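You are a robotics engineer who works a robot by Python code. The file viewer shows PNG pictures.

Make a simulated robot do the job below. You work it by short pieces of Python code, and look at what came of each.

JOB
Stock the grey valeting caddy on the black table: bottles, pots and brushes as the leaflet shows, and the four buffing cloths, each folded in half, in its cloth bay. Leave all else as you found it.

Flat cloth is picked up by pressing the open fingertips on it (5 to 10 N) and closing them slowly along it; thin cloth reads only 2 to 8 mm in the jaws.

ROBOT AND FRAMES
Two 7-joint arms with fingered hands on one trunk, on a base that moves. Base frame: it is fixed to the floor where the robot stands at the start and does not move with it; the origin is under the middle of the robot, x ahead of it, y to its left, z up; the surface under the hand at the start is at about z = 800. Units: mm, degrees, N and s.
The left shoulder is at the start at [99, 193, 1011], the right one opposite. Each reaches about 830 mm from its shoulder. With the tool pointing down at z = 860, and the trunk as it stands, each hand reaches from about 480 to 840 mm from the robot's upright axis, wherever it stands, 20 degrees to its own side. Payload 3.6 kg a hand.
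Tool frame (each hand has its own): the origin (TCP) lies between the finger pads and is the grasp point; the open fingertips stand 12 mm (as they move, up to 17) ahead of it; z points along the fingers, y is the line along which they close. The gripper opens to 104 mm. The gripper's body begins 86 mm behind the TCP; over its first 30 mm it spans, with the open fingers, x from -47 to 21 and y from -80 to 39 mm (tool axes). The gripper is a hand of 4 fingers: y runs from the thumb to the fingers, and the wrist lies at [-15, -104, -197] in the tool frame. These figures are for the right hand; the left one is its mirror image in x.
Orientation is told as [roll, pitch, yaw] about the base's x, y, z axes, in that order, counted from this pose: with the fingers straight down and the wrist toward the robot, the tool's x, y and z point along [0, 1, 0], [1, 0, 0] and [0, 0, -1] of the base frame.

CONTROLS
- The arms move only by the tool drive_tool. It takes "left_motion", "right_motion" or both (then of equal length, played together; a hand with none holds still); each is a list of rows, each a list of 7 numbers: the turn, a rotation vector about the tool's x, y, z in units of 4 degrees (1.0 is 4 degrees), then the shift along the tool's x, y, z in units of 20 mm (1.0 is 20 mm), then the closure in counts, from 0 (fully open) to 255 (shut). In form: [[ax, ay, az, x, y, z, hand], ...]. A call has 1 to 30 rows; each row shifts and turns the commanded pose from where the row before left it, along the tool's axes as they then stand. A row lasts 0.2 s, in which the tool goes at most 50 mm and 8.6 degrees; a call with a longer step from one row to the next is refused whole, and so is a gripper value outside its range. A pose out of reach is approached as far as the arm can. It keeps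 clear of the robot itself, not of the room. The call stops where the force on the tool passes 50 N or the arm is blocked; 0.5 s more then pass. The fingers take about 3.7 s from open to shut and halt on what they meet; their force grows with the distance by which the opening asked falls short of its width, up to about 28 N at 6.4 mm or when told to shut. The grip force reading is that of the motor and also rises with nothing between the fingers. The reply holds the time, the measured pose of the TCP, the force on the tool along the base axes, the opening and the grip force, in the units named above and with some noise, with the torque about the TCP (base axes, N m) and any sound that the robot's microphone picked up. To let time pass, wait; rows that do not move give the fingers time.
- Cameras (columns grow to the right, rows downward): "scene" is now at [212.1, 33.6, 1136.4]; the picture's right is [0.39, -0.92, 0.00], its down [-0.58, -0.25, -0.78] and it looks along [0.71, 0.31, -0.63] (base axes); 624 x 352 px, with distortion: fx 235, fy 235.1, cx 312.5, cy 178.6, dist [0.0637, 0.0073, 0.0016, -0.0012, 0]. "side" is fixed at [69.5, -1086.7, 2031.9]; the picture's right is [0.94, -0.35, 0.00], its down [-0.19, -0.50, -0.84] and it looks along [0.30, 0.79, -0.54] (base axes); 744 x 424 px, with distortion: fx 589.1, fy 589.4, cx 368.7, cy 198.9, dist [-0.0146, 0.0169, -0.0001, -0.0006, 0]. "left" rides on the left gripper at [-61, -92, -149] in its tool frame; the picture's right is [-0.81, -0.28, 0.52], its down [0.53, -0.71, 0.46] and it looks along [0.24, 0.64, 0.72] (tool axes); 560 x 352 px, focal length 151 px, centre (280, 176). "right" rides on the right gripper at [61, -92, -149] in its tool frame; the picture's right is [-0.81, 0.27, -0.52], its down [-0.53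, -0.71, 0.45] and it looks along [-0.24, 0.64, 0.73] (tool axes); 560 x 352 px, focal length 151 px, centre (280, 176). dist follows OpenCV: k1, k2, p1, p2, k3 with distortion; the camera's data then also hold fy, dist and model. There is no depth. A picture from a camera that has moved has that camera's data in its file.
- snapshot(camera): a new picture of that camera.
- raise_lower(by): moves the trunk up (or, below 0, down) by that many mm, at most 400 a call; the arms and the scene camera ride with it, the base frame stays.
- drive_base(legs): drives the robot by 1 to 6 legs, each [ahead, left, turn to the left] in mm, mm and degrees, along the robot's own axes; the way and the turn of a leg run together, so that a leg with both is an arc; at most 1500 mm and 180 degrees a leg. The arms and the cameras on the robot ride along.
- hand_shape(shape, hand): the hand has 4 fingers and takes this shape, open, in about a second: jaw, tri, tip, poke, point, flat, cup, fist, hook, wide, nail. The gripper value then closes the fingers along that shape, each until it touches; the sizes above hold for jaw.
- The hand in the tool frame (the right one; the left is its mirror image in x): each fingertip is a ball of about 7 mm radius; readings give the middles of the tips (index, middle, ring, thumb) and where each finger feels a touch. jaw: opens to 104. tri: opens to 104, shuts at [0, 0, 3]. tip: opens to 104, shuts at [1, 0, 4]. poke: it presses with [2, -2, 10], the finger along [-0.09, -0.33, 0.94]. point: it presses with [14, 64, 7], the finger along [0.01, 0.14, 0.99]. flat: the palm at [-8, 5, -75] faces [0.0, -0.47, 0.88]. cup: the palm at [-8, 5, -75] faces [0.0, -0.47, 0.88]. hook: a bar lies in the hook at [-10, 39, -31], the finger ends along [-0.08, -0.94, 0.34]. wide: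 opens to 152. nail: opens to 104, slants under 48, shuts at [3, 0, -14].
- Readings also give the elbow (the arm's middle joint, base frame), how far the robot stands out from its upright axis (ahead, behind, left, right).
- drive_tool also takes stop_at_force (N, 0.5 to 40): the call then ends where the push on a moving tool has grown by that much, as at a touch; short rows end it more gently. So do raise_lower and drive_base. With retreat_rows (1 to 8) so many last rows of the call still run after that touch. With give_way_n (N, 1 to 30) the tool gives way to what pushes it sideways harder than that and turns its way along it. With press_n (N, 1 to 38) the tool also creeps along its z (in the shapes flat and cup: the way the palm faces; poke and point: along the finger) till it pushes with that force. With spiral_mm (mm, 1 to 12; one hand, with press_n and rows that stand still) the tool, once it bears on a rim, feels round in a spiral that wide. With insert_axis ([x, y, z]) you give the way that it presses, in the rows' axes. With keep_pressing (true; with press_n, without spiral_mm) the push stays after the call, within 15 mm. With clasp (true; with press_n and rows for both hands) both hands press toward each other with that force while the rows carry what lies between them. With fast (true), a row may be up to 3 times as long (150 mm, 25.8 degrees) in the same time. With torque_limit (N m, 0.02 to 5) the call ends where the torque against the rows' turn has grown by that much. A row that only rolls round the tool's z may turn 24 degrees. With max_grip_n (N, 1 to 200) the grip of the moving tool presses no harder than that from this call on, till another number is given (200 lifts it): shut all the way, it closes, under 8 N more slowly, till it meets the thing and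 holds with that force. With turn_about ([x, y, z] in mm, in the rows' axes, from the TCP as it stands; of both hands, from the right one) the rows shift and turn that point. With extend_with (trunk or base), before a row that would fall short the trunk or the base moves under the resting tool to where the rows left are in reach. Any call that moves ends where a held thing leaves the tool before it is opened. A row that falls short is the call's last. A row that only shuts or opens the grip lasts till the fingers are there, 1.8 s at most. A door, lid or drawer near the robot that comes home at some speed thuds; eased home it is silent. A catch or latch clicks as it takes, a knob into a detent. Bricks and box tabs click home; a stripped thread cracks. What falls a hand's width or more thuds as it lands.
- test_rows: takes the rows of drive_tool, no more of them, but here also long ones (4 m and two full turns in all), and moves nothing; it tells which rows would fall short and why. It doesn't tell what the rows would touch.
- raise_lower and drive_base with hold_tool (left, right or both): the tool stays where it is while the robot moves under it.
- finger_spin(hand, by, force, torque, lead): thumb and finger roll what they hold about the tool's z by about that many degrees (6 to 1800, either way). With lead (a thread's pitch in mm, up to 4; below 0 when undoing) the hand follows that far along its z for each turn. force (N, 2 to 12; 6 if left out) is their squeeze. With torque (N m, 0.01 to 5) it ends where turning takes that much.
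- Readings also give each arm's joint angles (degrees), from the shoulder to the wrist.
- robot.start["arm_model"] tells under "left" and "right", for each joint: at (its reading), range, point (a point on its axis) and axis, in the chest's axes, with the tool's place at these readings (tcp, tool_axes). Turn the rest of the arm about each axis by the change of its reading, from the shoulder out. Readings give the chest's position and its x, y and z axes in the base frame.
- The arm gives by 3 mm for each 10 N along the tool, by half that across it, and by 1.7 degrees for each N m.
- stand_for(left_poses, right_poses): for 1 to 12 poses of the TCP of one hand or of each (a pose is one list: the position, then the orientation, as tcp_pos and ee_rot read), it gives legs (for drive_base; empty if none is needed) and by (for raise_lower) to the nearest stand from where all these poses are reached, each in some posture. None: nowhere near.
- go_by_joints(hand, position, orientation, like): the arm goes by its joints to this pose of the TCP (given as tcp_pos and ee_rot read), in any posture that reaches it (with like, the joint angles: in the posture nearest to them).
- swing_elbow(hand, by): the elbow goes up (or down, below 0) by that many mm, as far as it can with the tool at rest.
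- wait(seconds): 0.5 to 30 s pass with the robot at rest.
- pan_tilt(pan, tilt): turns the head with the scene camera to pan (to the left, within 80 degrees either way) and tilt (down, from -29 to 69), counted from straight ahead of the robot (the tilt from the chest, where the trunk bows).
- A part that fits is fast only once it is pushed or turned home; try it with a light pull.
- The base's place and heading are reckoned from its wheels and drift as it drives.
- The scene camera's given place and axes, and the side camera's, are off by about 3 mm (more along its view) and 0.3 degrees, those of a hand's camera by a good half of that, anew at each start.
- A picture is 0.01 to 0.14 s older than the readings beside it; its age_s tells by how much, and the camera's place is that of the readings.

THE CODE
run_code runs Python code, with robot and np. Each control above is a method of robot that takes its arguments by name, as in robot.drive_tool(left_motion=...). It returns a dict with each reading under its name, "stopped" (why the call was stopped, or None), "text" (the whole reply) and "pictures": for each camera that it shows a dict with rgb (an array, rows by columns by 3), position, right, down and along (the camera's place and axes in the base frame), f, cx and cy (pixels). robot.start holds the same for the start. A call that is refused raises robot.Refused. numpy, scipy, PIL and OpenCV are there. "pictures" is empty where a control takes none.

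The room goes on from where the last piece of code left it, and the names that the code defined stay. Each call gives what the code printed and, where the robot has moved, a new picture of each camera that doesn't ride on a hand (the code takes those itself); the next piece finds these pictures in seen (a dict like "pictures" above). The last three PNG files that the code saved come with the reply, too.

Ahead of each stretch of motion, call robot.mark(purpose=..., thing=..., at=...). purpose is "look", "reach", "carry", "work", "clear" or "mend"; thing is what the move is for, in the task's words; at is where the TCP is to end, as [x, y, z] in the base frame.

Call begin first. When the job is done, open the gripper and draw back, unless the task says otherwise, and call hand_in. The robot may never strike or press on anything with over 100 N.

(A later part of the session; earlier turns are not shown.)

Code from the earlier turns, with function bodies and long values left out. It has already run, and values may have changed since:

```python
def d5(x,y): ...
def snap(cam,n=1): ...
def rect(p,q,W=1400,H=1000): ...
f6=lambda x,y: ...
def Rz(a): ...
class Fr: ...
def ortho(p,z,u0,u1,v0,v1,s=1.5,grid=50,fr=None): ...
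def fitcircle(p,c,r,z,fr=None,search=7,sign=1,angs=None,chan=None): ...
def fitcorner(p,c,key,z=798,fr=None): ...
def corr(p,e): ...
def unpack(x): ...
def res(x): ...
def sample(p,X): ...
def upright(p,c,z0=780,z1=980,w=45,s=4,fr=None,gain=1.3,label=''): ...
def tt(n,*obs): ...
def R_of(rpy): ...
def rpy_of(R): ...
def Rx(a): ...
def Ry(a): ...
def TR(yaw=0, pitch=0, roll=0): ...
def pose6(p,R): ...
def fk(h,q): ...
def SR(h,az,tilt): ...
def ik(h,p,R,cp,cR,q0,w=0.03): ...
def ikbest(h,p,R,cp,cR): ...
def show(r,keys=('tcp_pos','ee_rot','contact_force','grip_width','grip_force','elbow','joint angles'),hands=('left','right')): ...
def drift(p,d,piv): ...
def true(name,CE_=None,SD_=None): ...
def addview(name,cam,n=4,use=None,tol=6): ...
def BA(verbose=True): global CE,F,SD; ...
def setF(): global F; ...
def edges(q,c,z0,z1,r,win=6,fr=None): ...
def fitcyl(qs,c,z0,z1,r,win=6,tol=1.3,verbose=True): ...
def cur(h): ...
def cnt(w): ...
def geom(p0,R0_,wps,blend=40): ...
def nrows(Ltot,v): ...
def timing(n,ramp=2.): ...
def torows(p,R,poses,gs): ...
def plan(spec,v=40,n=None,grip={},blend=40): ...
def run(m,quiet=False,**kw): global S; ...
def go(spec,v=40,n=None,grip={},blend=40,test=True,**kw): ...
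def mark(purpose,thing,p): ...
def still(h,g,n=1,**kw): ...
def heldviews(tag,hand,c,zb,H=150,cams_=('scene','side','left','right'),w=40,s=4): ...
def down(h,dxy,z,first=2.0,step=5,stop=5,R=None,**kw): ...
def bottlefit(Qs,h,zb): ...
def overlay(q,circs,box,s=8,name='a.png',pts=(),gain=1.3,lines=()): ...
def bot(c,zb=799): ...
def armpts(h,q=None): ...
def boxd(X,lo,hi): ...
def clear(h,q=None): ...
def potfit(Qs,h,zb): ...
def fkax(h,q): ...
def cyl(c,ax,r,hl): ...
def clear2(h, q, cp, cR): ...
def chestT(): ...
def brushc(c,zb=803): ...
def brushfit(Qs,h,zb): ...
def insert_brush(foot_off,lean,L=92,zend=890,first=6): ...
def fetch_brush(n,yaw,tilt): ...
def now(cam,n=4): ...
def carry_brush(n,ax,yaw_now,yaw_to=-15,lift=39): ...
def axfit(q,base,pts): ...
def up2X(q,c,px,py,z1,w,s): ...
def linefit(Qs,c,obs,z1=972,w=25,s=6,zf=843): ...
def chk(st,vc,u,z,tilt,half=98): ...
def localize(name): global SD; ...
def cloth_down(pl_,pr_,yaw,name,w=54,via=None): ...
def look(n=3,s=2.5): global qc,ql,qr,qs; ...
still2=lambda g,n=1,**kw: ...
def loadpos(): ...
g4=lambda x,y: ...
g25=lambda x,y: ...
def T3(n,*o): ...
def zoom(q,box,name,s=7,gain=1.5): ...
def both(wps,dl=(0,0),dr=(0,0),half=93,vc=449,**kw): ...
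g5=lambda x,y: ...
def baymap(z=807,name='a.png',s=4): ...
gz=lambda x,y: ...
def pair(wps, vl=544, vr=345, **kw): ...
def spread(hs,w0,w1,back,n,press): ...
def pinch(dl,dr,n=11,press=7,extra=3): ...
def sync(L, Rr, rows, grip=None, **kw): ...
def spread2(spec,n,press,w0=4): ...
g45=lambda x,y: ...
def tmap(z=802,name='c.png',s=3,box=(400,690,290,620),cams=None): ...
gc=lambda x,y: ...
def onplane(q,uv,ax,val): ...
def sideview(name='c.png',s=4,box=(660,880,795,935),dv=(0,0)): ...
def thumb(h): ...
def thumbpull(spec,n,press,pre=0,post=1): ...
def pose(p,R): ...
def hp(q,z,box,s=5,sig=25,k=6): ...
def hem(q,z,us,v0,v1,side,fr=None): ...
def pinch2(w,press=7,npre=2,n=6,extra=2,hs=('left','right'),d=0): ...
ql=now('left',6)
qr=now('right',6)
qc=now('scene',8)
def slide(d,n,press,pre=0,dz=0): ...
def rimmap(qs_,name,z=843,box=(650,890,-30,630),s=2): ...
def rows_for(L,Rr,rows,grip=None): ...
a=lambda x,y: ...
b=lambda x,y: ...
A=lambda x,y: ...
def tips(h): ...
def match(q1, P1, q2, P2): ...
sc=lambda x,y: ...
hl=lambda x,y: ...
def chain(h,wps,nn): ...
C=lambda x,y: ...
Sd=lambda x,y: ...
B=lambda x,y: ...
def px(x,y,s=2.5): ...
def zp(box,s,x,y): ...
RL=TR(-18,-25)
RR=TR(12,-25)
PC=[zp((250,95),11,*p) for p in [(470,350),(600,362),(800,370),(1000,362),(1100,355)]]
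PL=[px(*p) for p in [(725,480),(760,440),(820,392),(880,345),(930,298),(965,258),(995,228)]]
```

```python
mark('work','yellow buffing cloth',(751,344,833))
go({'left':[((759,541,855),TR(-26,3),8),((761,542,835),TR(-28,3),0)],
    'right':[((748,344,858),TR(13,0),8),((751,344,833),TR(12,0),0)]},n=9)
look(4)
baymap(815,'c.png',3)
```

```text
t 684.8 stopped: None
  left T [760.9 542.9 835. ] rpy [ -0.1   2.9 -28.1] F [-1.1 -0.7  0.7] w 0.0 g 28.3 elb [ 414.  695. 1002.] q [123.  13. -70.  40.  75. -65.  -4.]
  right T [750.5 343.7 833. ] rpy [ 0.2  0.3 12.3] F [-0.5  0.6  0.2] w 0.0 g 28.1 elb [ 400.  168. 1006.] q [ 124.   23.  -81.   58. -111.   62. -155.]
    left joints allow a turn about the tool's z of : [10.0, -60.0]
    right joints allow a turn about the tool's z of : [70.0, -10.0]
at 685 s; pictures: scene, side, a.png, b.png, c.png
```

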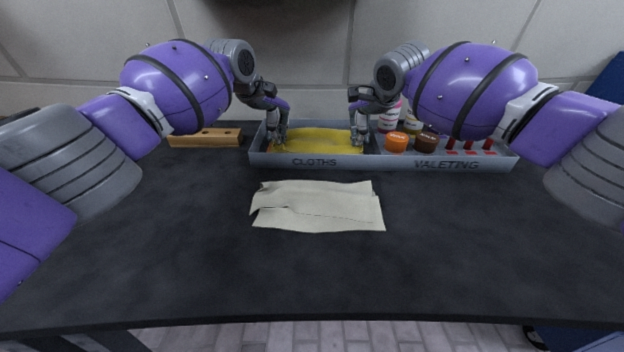

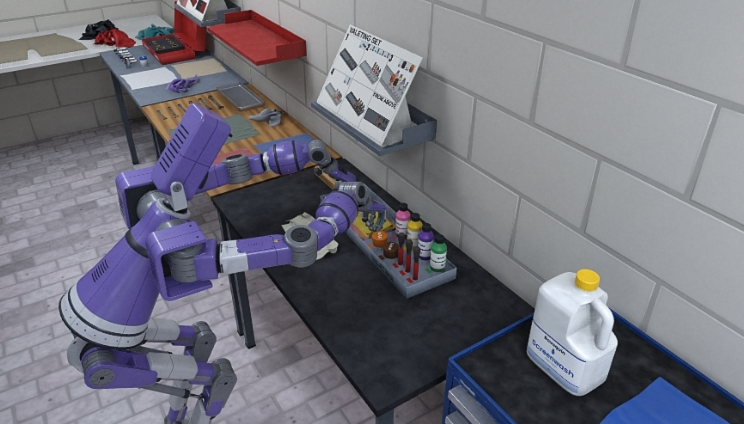

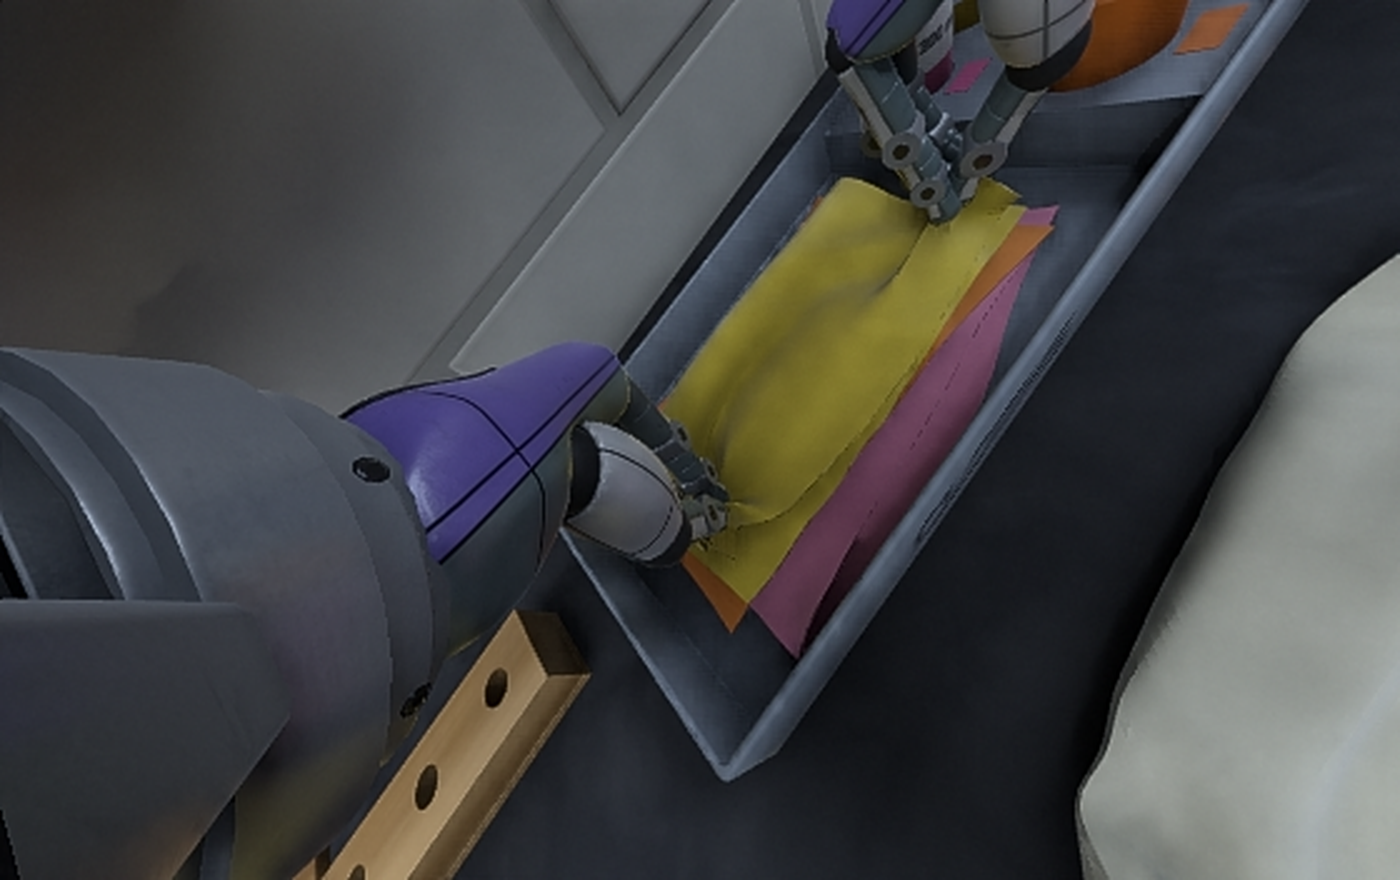

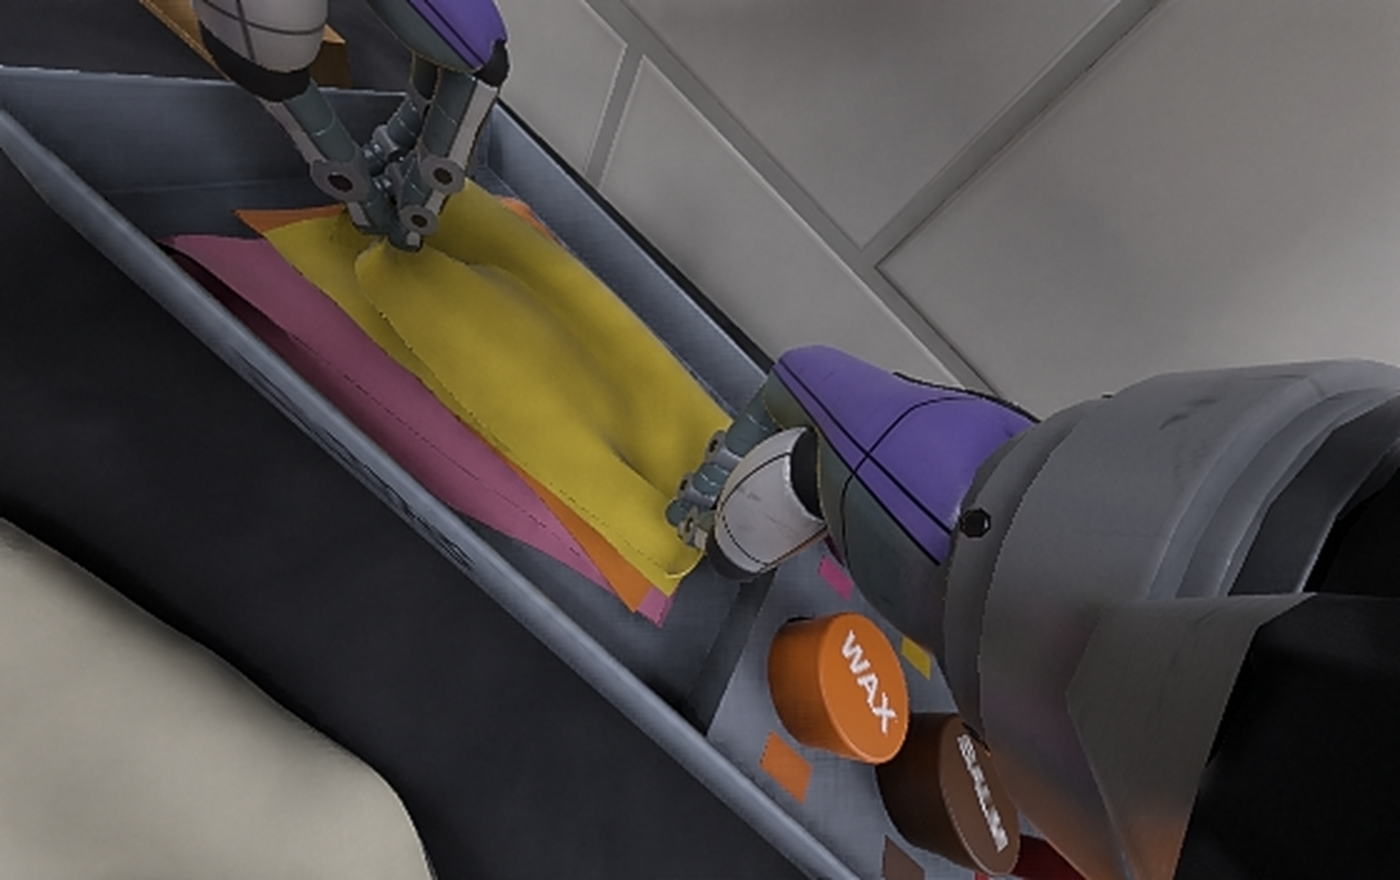

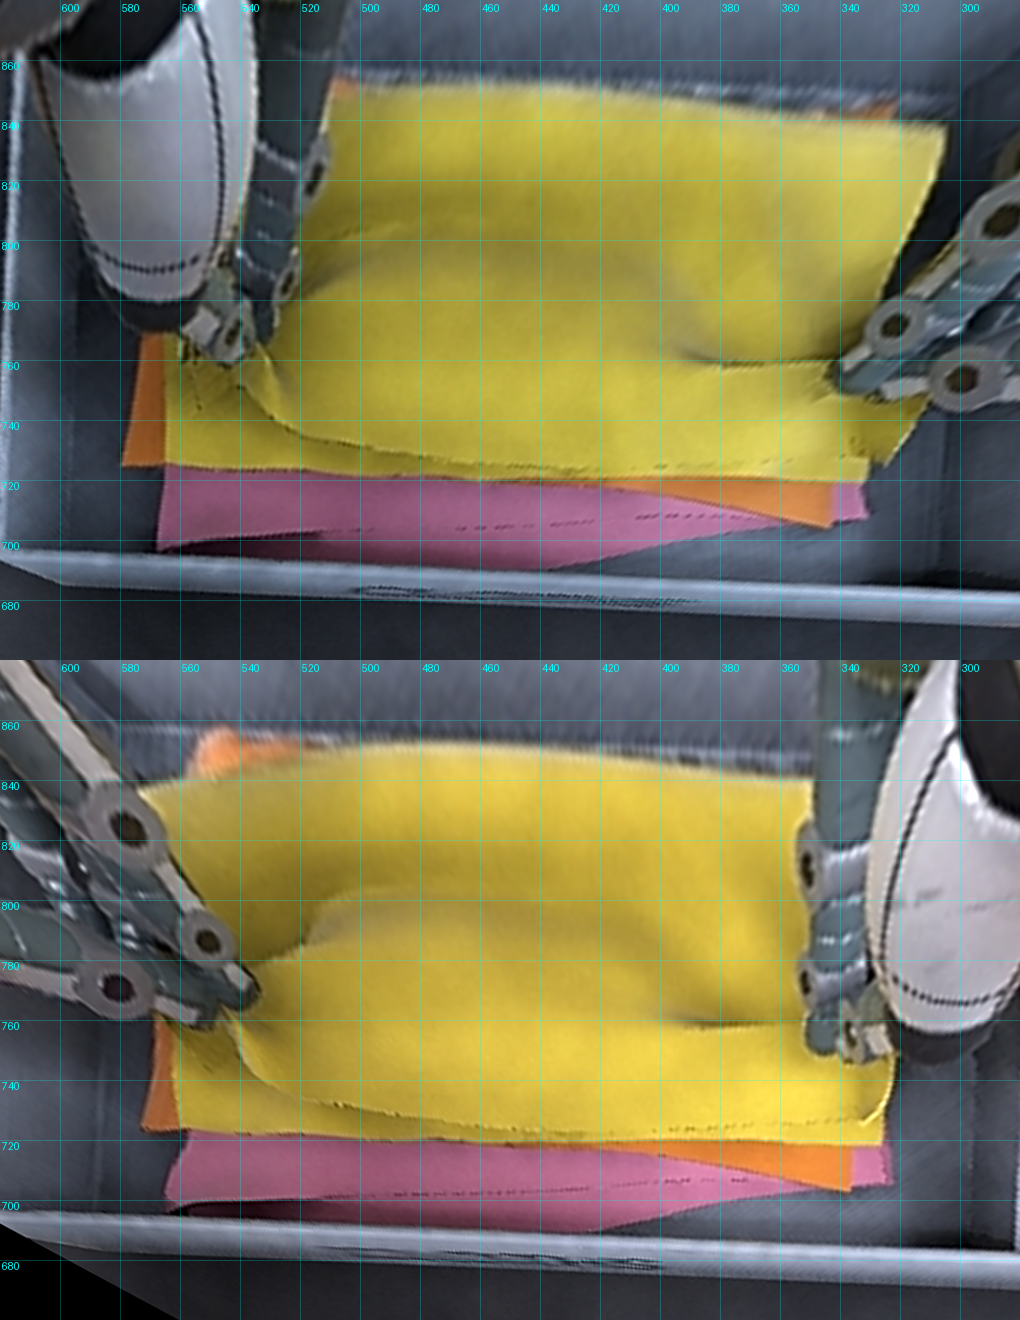

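```python
mark('clear','yellow buffing cloth',(735,344,890))
c=float(cnt(32))
run({'left_motion':[[0,0,0,0,0,0,c]],'right_motion':[[0,0,0,0,0,0,c]]})
go({'left':[((761,543,865),TR(-28,3),15),((735,548,895),TR(-24,0),0)],
    'right':[((750,344,865),TR(12,0),15),((728,342,895),TR(12,0),0)]},n=6)
look(4)
baymap(815,'c.png',3)
```

```text
t 686.0 stopped: None
  left T [760.9 542.8 834.9] rpy [ -0.1   2.9 -28.1] F [-1.2 -0.2  0.5] w 32.5 g 0.0 elb [ 414.  695. 1002.] q [123.  13. -70.  40.  75. -65.  -4.]
  right T [750.4 343.5 832.9] rpy [ 0.2  0.3 12.3] F [-0.3 -0.4 -0.3] w 32.8 g 0.1 elb [ 400.  168. 1006.] q [ 124.   23.  -81.   58. -111.   62. -155.]
    left_mean force : [-0.99, -0.65, 0.59]
    right_mean force : [-0.21, 0.1, -0.03]
    left joints allow a turn about the tool's z of : [10.0, -60.0]
    right joints allow a turn about the tool's z of : [70.0, -10.0]
t 687.6 stopped: None
  left T [734.9 547.  895.5] rpy [  0.1   0.3 -24.3] F [-1.1 -0.5  0.4] w 32.2 g 0.1 elb [ 403.  744. 1024.] q [127.  22. -72.  59.  73. -69.  12.]
  right T [727.8 341.7 894.9] rpy [ 0.  -0.2 11.8] F [-0.1 -0.1 -0.4] w 32.2 g 0.1 elb [ 392.  148. 1035.] q [ 130.   27.  -80.   67. -110.   69. -151.]
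    left joints allow a turn about the tool's z of : [30.0, -80.0]
    right joints allow a turn about the tool's z of : [80.0, -10.0]
at 688 s; pictures: scene, side, a.png, b.png, c.png
```

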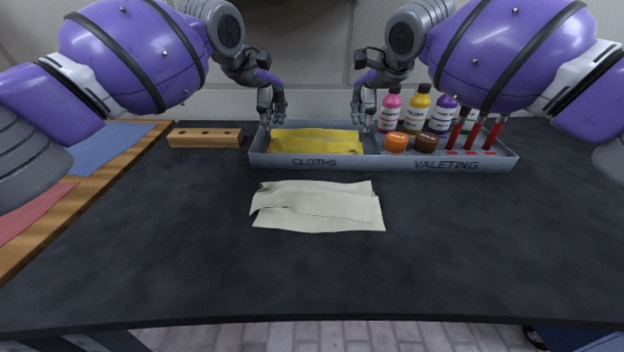

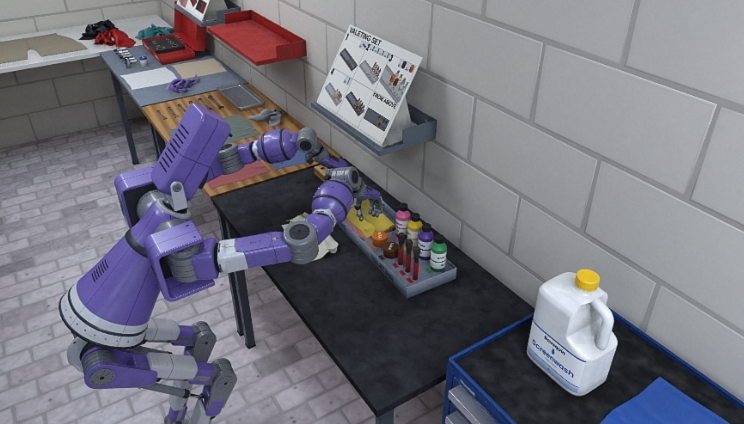

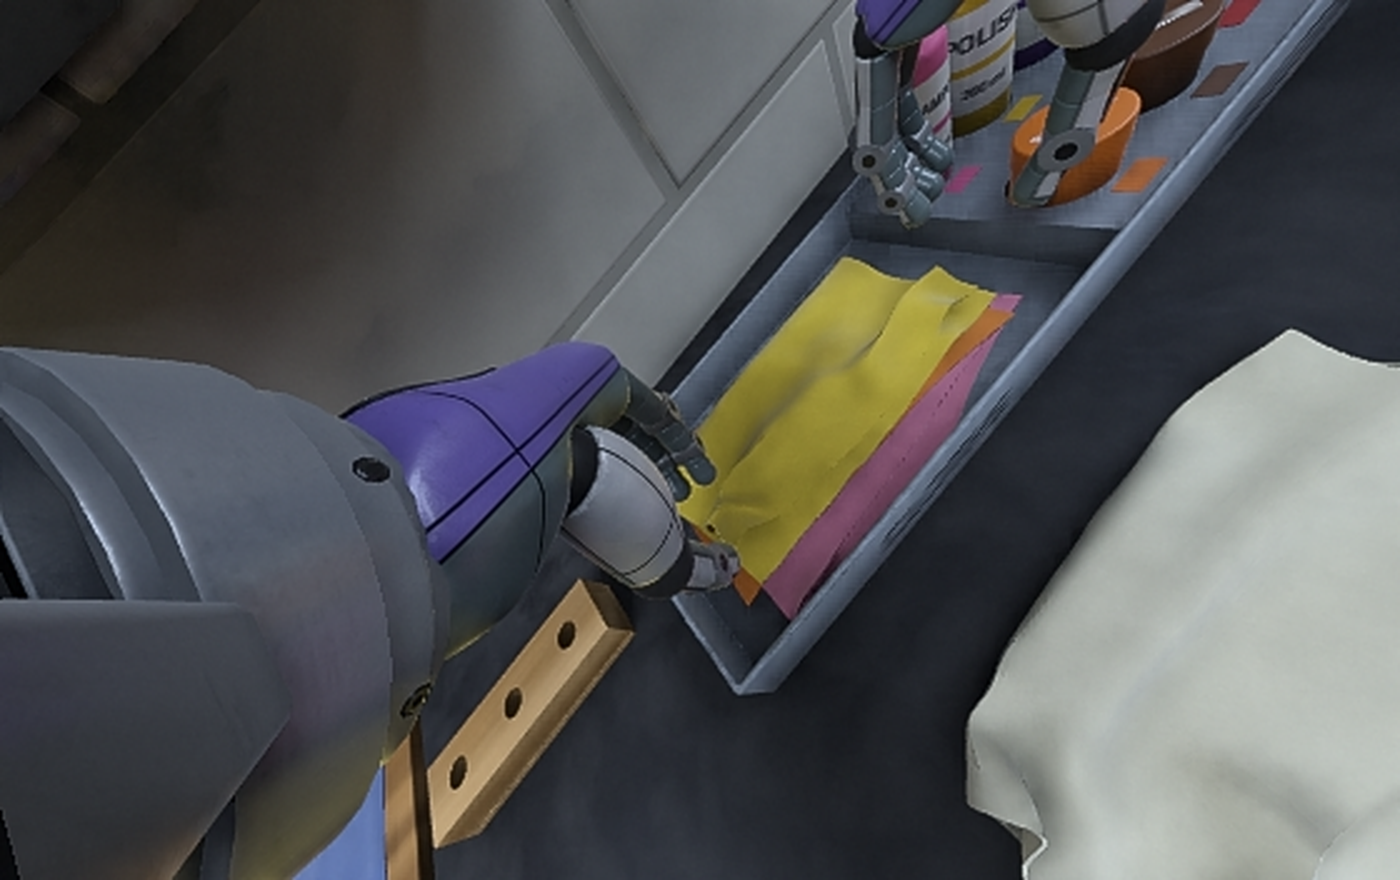

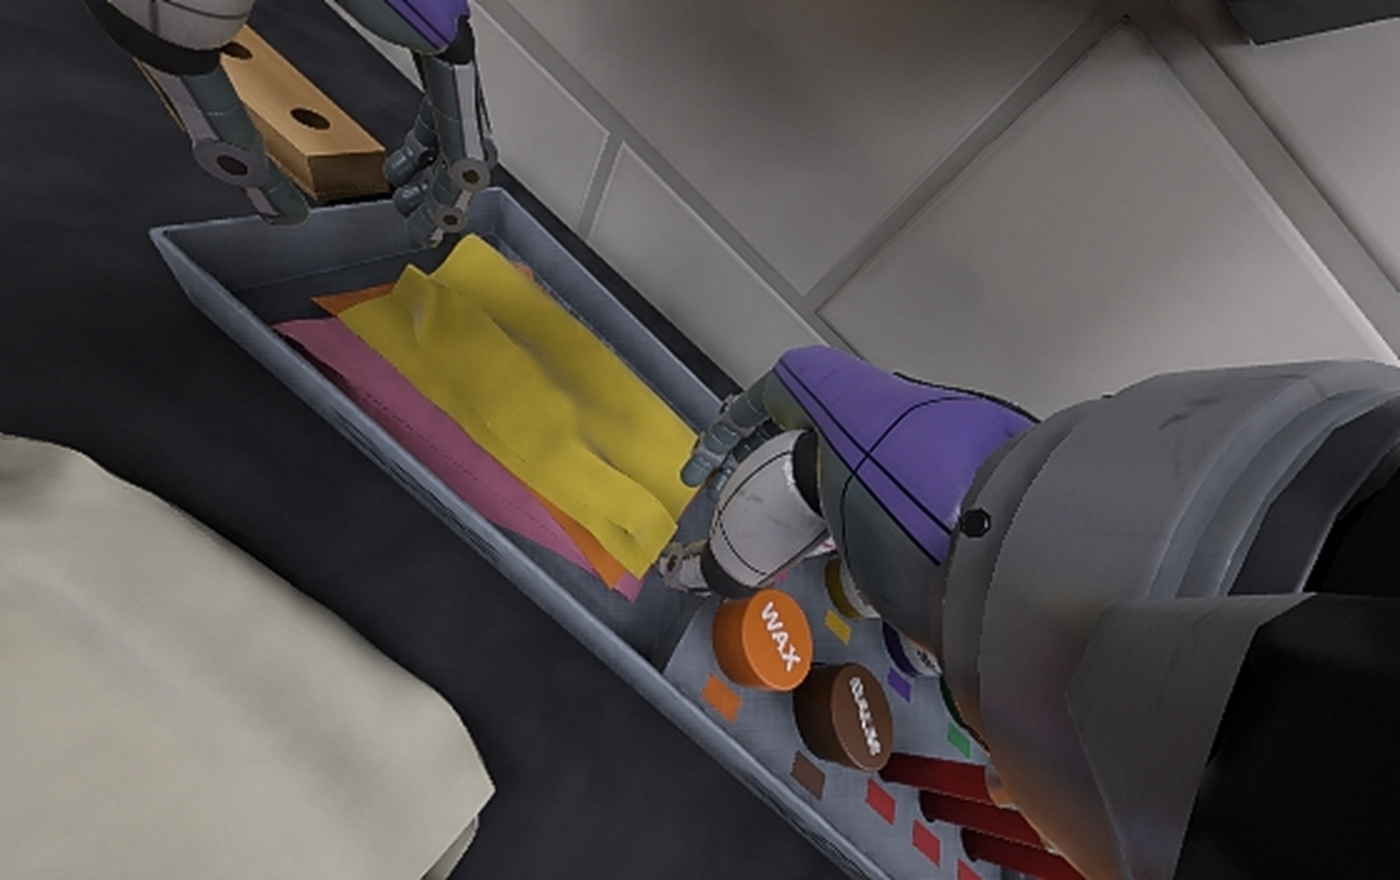

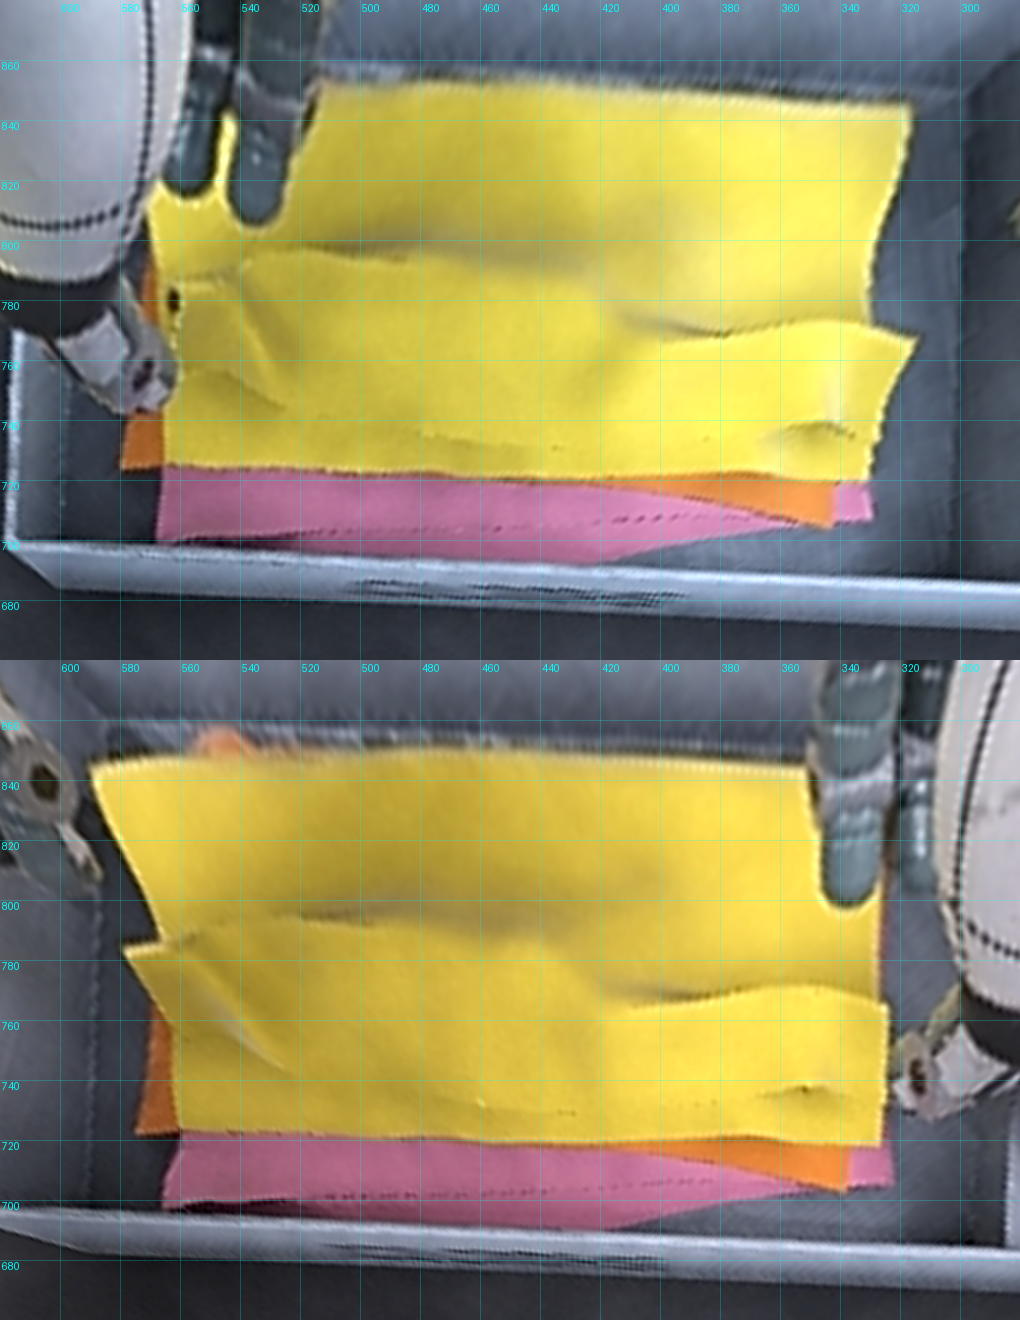

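```python
look(8)
zoom(qr,(120,85,230,165),'a.png',12,1.6)
zoom(ql,(265,160,350,250),'b.png',11,1.9)
zoom(qc,(255,115,375,165),'c.png',13,1.8)
```

```text
at 688 s; pictures: a.png, b.png, c.png
```

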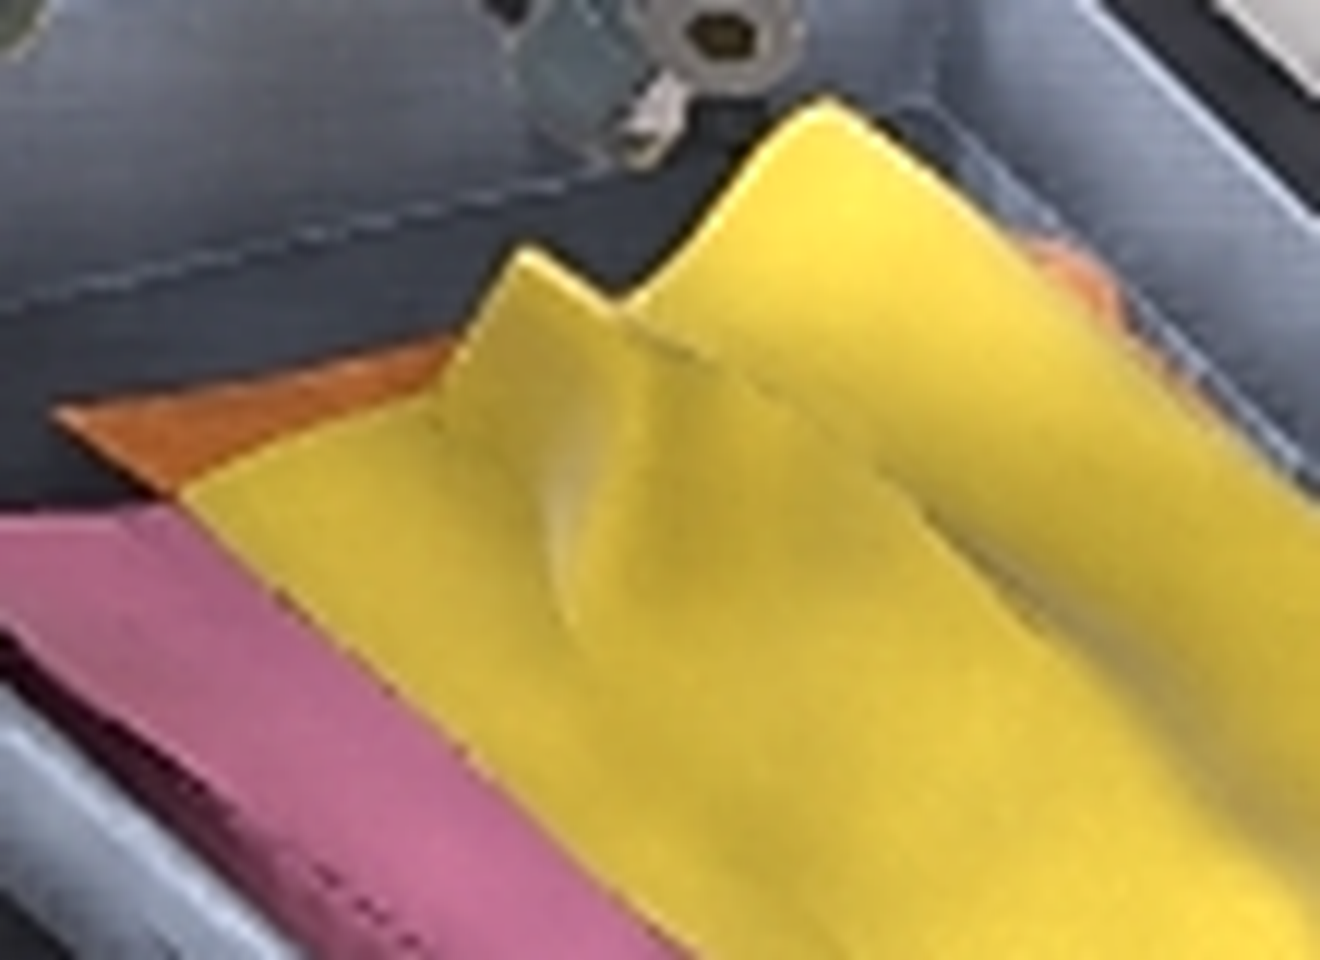

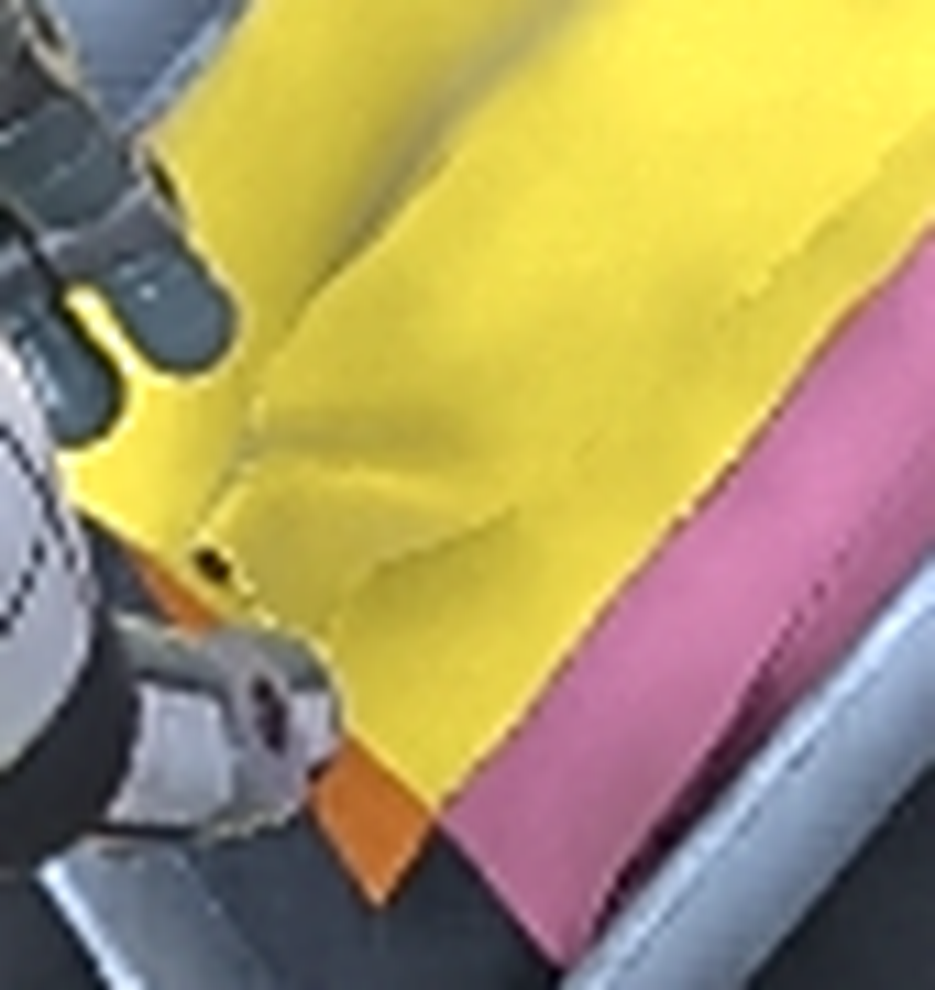

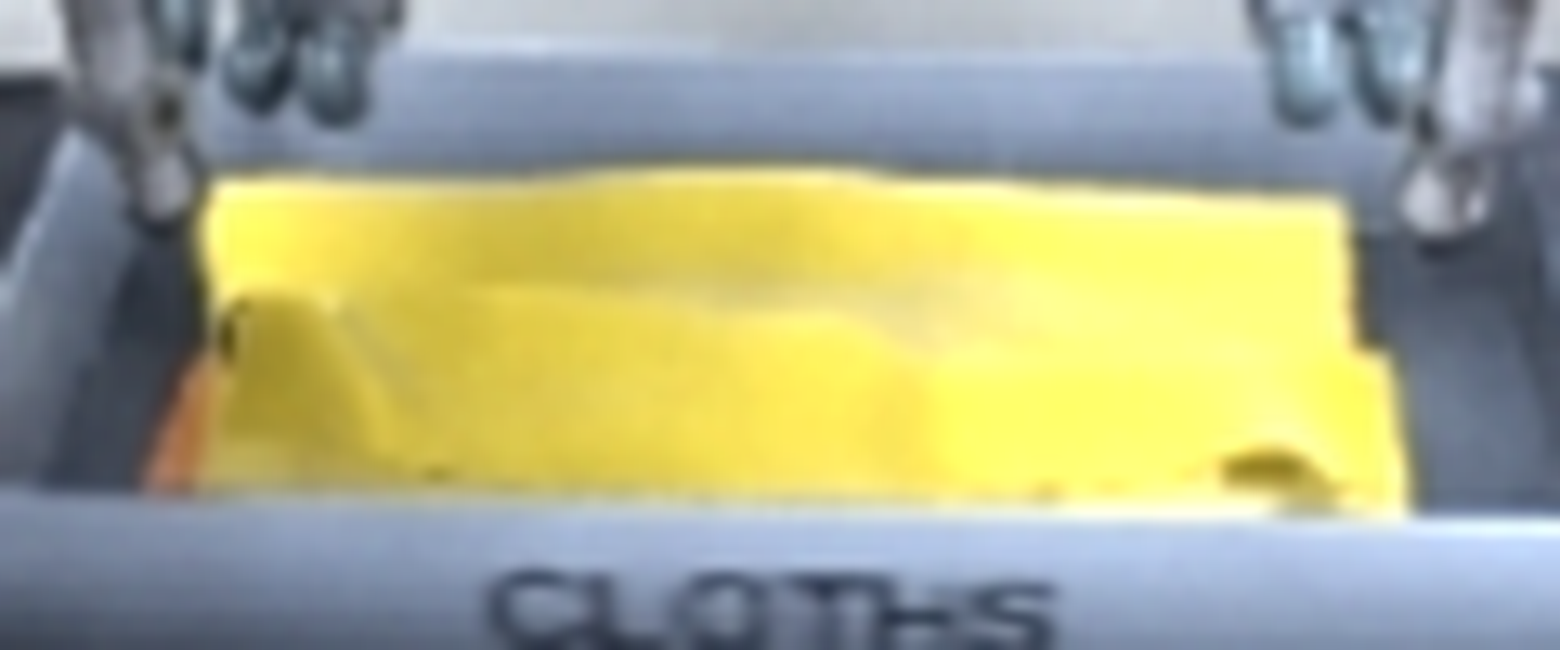

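```python
T3('crestL',(qr,zp((120,85),12,525,248)),(ql,zp((265,160),11,195,545)),(qc,zp((255,115),13,243,298)))
T3('tipL',(qr,zp((120,85),12,432,420)),(ql,zp((265,160),11,325,645)),(qc,zp((255,115),13,228,432)))
T3('crestL2',(qr,zp((120,85),12,630,325)),(ql,zp((265,160),11,255,460)),(qc,zp((255,115),13,335,305)))
T3('edge L',(qr,zp((120,85),12,575,635)),(ql,zp((265,160),11,515,510)))
T3('crestR',(ql,px(936,266)),(qr,px(677,523)),(qc,zp((255,115),13,1385,352)))
T3('tipR',(ql,px(978,289)),(qr,px(652,562)))
T3('loopR',(ql,px(845,257)),(qc,zp((255,115),13,1340,200)))
T3('loopL',(qr,zp((120,85),12,825,100)),(qc,zp((255,115),13,215,182)))
T3('valleyL',(qr,zp((120,85),12,615,305)),(ql,zp((265,160),11,170,560)))
PC=[zp((255,115),13,*p) for p in [(470,285),(600,298),(750,312),(850,318),(950,348),(1100,350),(1250,345)]]
PL=[px(*p) for p in [(715,500),(735,467),(765,433),(800,398),(835,370),(865,358),(880,338),(905,298),(936,266)]]
match(qc,PC,ql,PL)
```

```text
crestL [767.6 558.  838. ] [array([0.7, 0.4]), array([0.6, 0.3]), array([-0.4, -0.3])]
tipL [754.8 559.9 813.6] [array([ 0.2, -0.3]), array([-0.1,  0.7]), array([0.4, 0. ])]
crestL2 [768.8 542.  837.3] [array([1.2, 1.6]), array([ 1. , -0.1]), array([-1.2, -0.9])]
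edge L [744.2 524.9 813.7] [array([ 0.1, -0.1]), array([0.1, 0.1])]
crestR [757.5 329.  829.7] [array([-0. , -0.1]), array([0.1, 0.1]), array([-0.1,  0. ])]
tipR [734.3 324.3 809.4] [array([-0.3, -0.2]), array([-0.2,  0.3])]
loopR [833.2 325.5 824.1] [array([0., 0.]), array([ 0., -0.])]
loopL [823.9 570.8 834.6] [array([0.1, 0.6]), array([-0.2, -0.3])]
valleyL [786.2 566.2 815.2] [array([ 0.1, -0.1]), array([0.1, 0.1])]
0.0 (np.float64(784.0), np.float64(513.0), np.float64(831.0))
0.2 (np.float64(785.0), np.float64(487.0), np.float64(827.0))
0.34 (np.float64(780.0), np.float64(455.0), np.float64(827.0))
0.24 (np.float64(774.0), np.float64(435.0), np.float64(829.0))
0.0 (np.float64(766.0), np.float64(415.0), np.float64(826.0))
0.1 (np.float64(758.0), np.float64(386.0), np.float64(830.0))
0.34 (np.float64(760.0), np.float64(355.0), np.float64(830.0))
at 688 s; pictures: none, as the robot has not moved
```

```python
mark('mend','yellow buffing cloth',(768,548,829))
go({'left':[((766,548,862),TR(-15,0),12),((768,548,829),TR(-15,0),0)],
    'right':[((640,335,900),TR(8,0),40),((530,330,885),TR(3,0),0)]},n=9)
print(tips('left'))
look(4)
zoom(ql,(250,150,350,250),'a.png',9,1.9)
tmap(802,'c.png',3,box=(470,650,300,610))
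```

```text
t 689.8 stopped: None
  left T [768.4 548.7 828.5] rpy [  0.   -0.1 -14.7] F [-1.3 -0.2  0.4] w 32.2 g 0.0 elb [410. 712. 996.] q [122.  16. -74.  49.  66. -62.  18.]
  right T [529.1 330.5 884.5] rpy [-0.2  0.   3.3] F [-0.1  0.  -0.3] w 32.2 g 0.1 elb [ 323.   45. 1030.] q [ 129.   50.  -79.  124. -117.   87. -111.]
    left joints allow a turn about the tool's z of : [30.0, -60.0]
    right joints allow a turn about the tool's z of : [300.0, -40.0]
[[788.7 537.4 824.1]
 [792.8 553.  824.9]
 [799.1 570.  827.9]
 [745.5 555.4 825.6]]
at 690 s; pictures: scene, side, b.png, a.png, c.png
```

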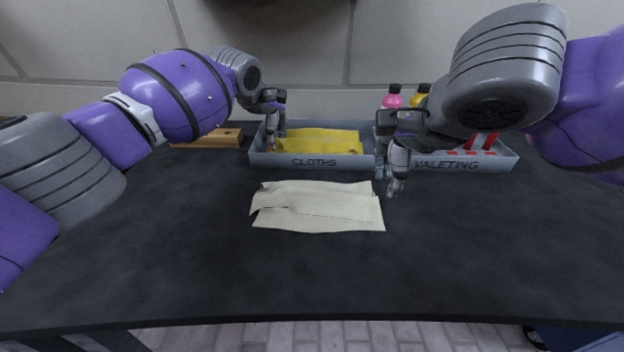

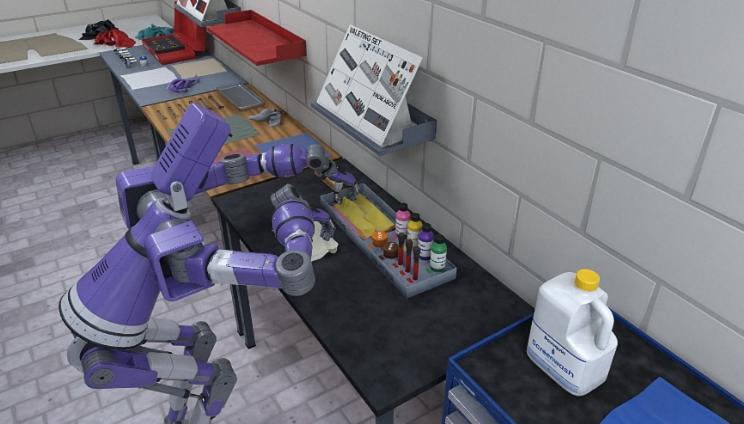

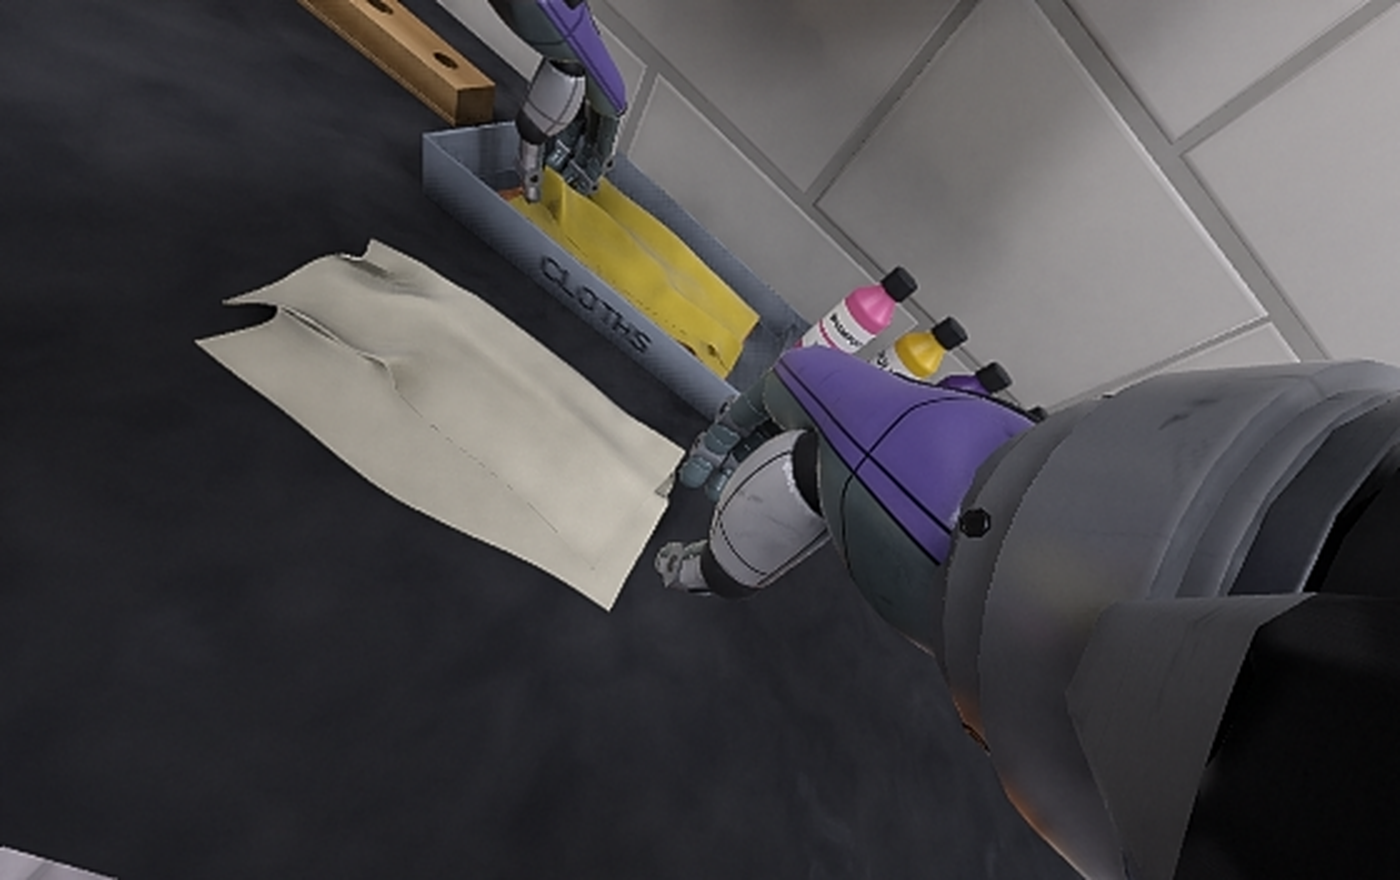

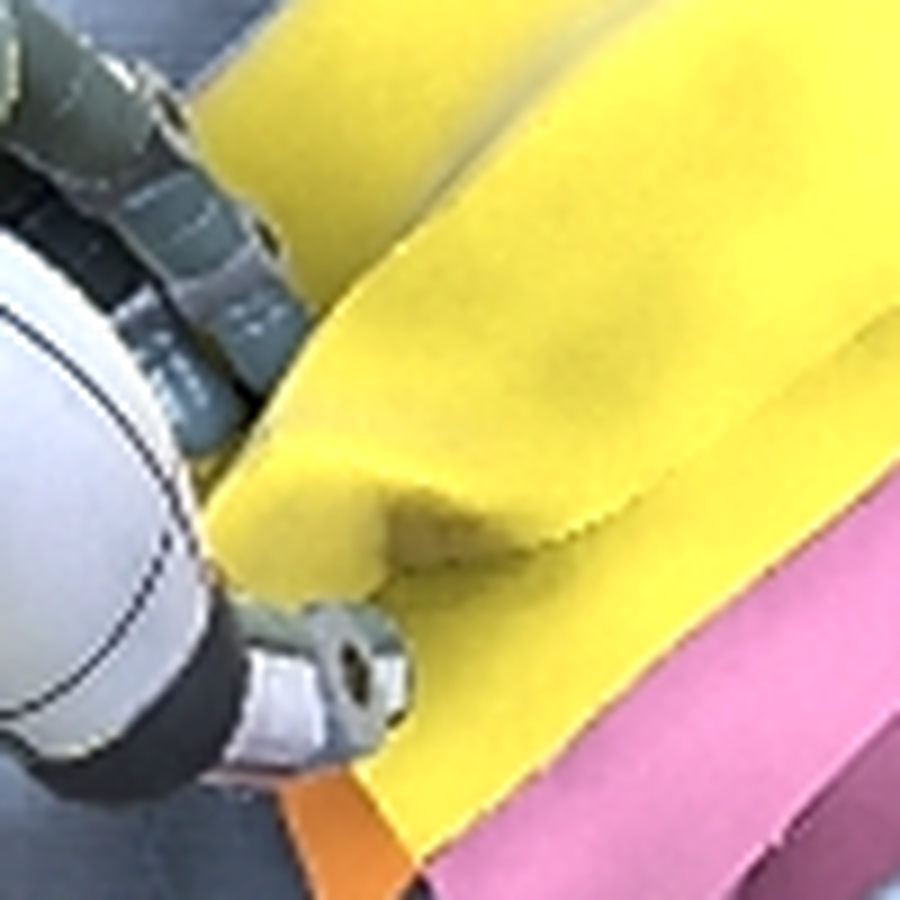

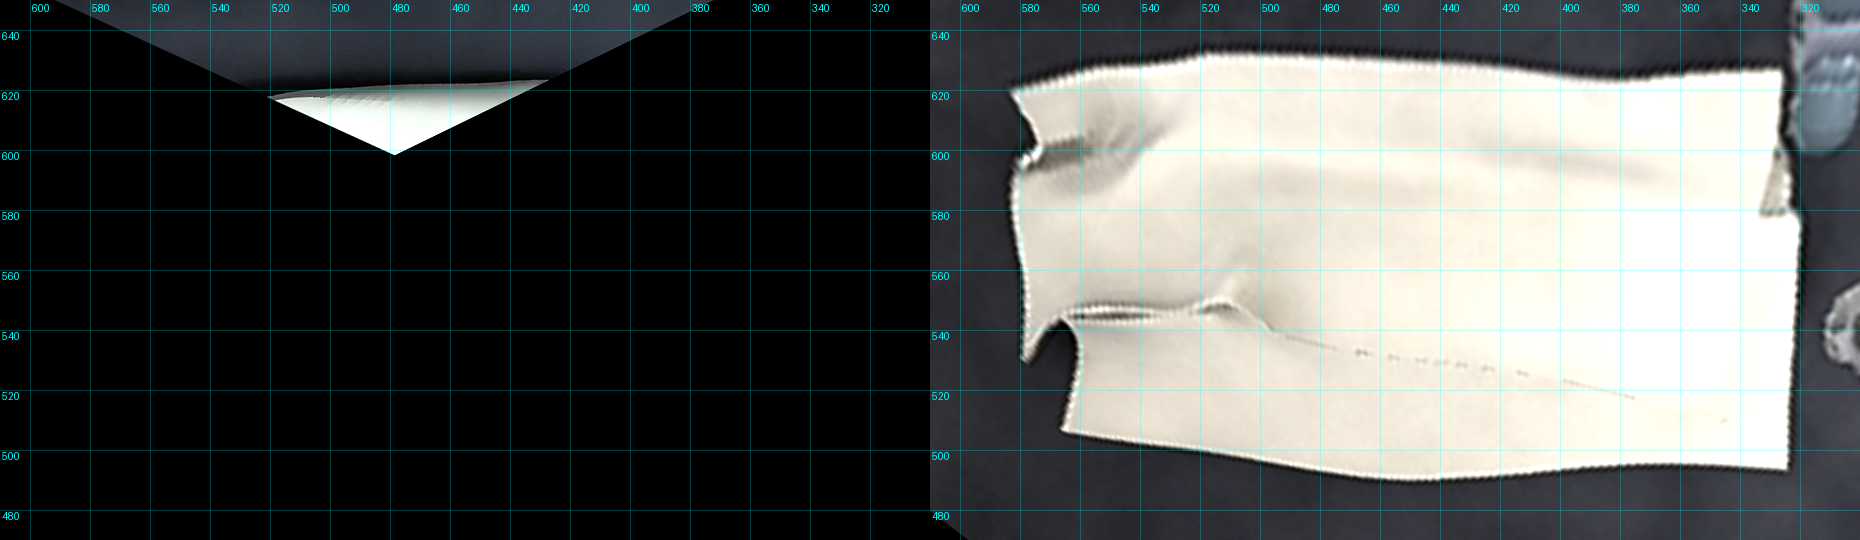

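```python
mark('mend','yellow buffing cloth',(734,549,829))
go({'left':[((760,549,828),TR(-15,0),0)]},n=6,grip={'left':255})
run({'left_motion':[[0,0,0,0,0,0,255.0]]},quiet=True)
go({'left':[((750,549,837),TR(-15,0),6),((731,549,837),TR(-15,0),4),((735,549,827),TR(-15,-2),0)]},n=8)
look(4)
zoom(ql,(250,150,350,250),'a.png',9,1.9)
zoom(qr,(180,45,320,160),'b.png',9,1.6)
baymap(815,'c.png',3)
```

```text
t 692.8 stopped: None
  left T [760.5 548.5 828.5] rpy [  0.1  -0.1 -14.7] F [-0.8 -0.4  0.8] w 0.0 g 28.5 elb [408. 722. 994.] q [122.  19. -75.  53.  65. -62.  21.]
    left joints allow a turn about the tool's z of : [30.0, -60.0]
t 695.1 stopped: None
  left T [734.5 548.6 827.1] rpy [ -0.1  -2.  -15.1] F [-1.2 -0.3  1.3] w 0.0 g 28.4 elb [397. 759. 989.] q [121.  26. -77.  68.  63. -62.  29.]
    left joints allow a turn about the tool's z of : [50.0, -80.0]
at 695 s; pictures: scene, side, a.png, b.png, c.png
```

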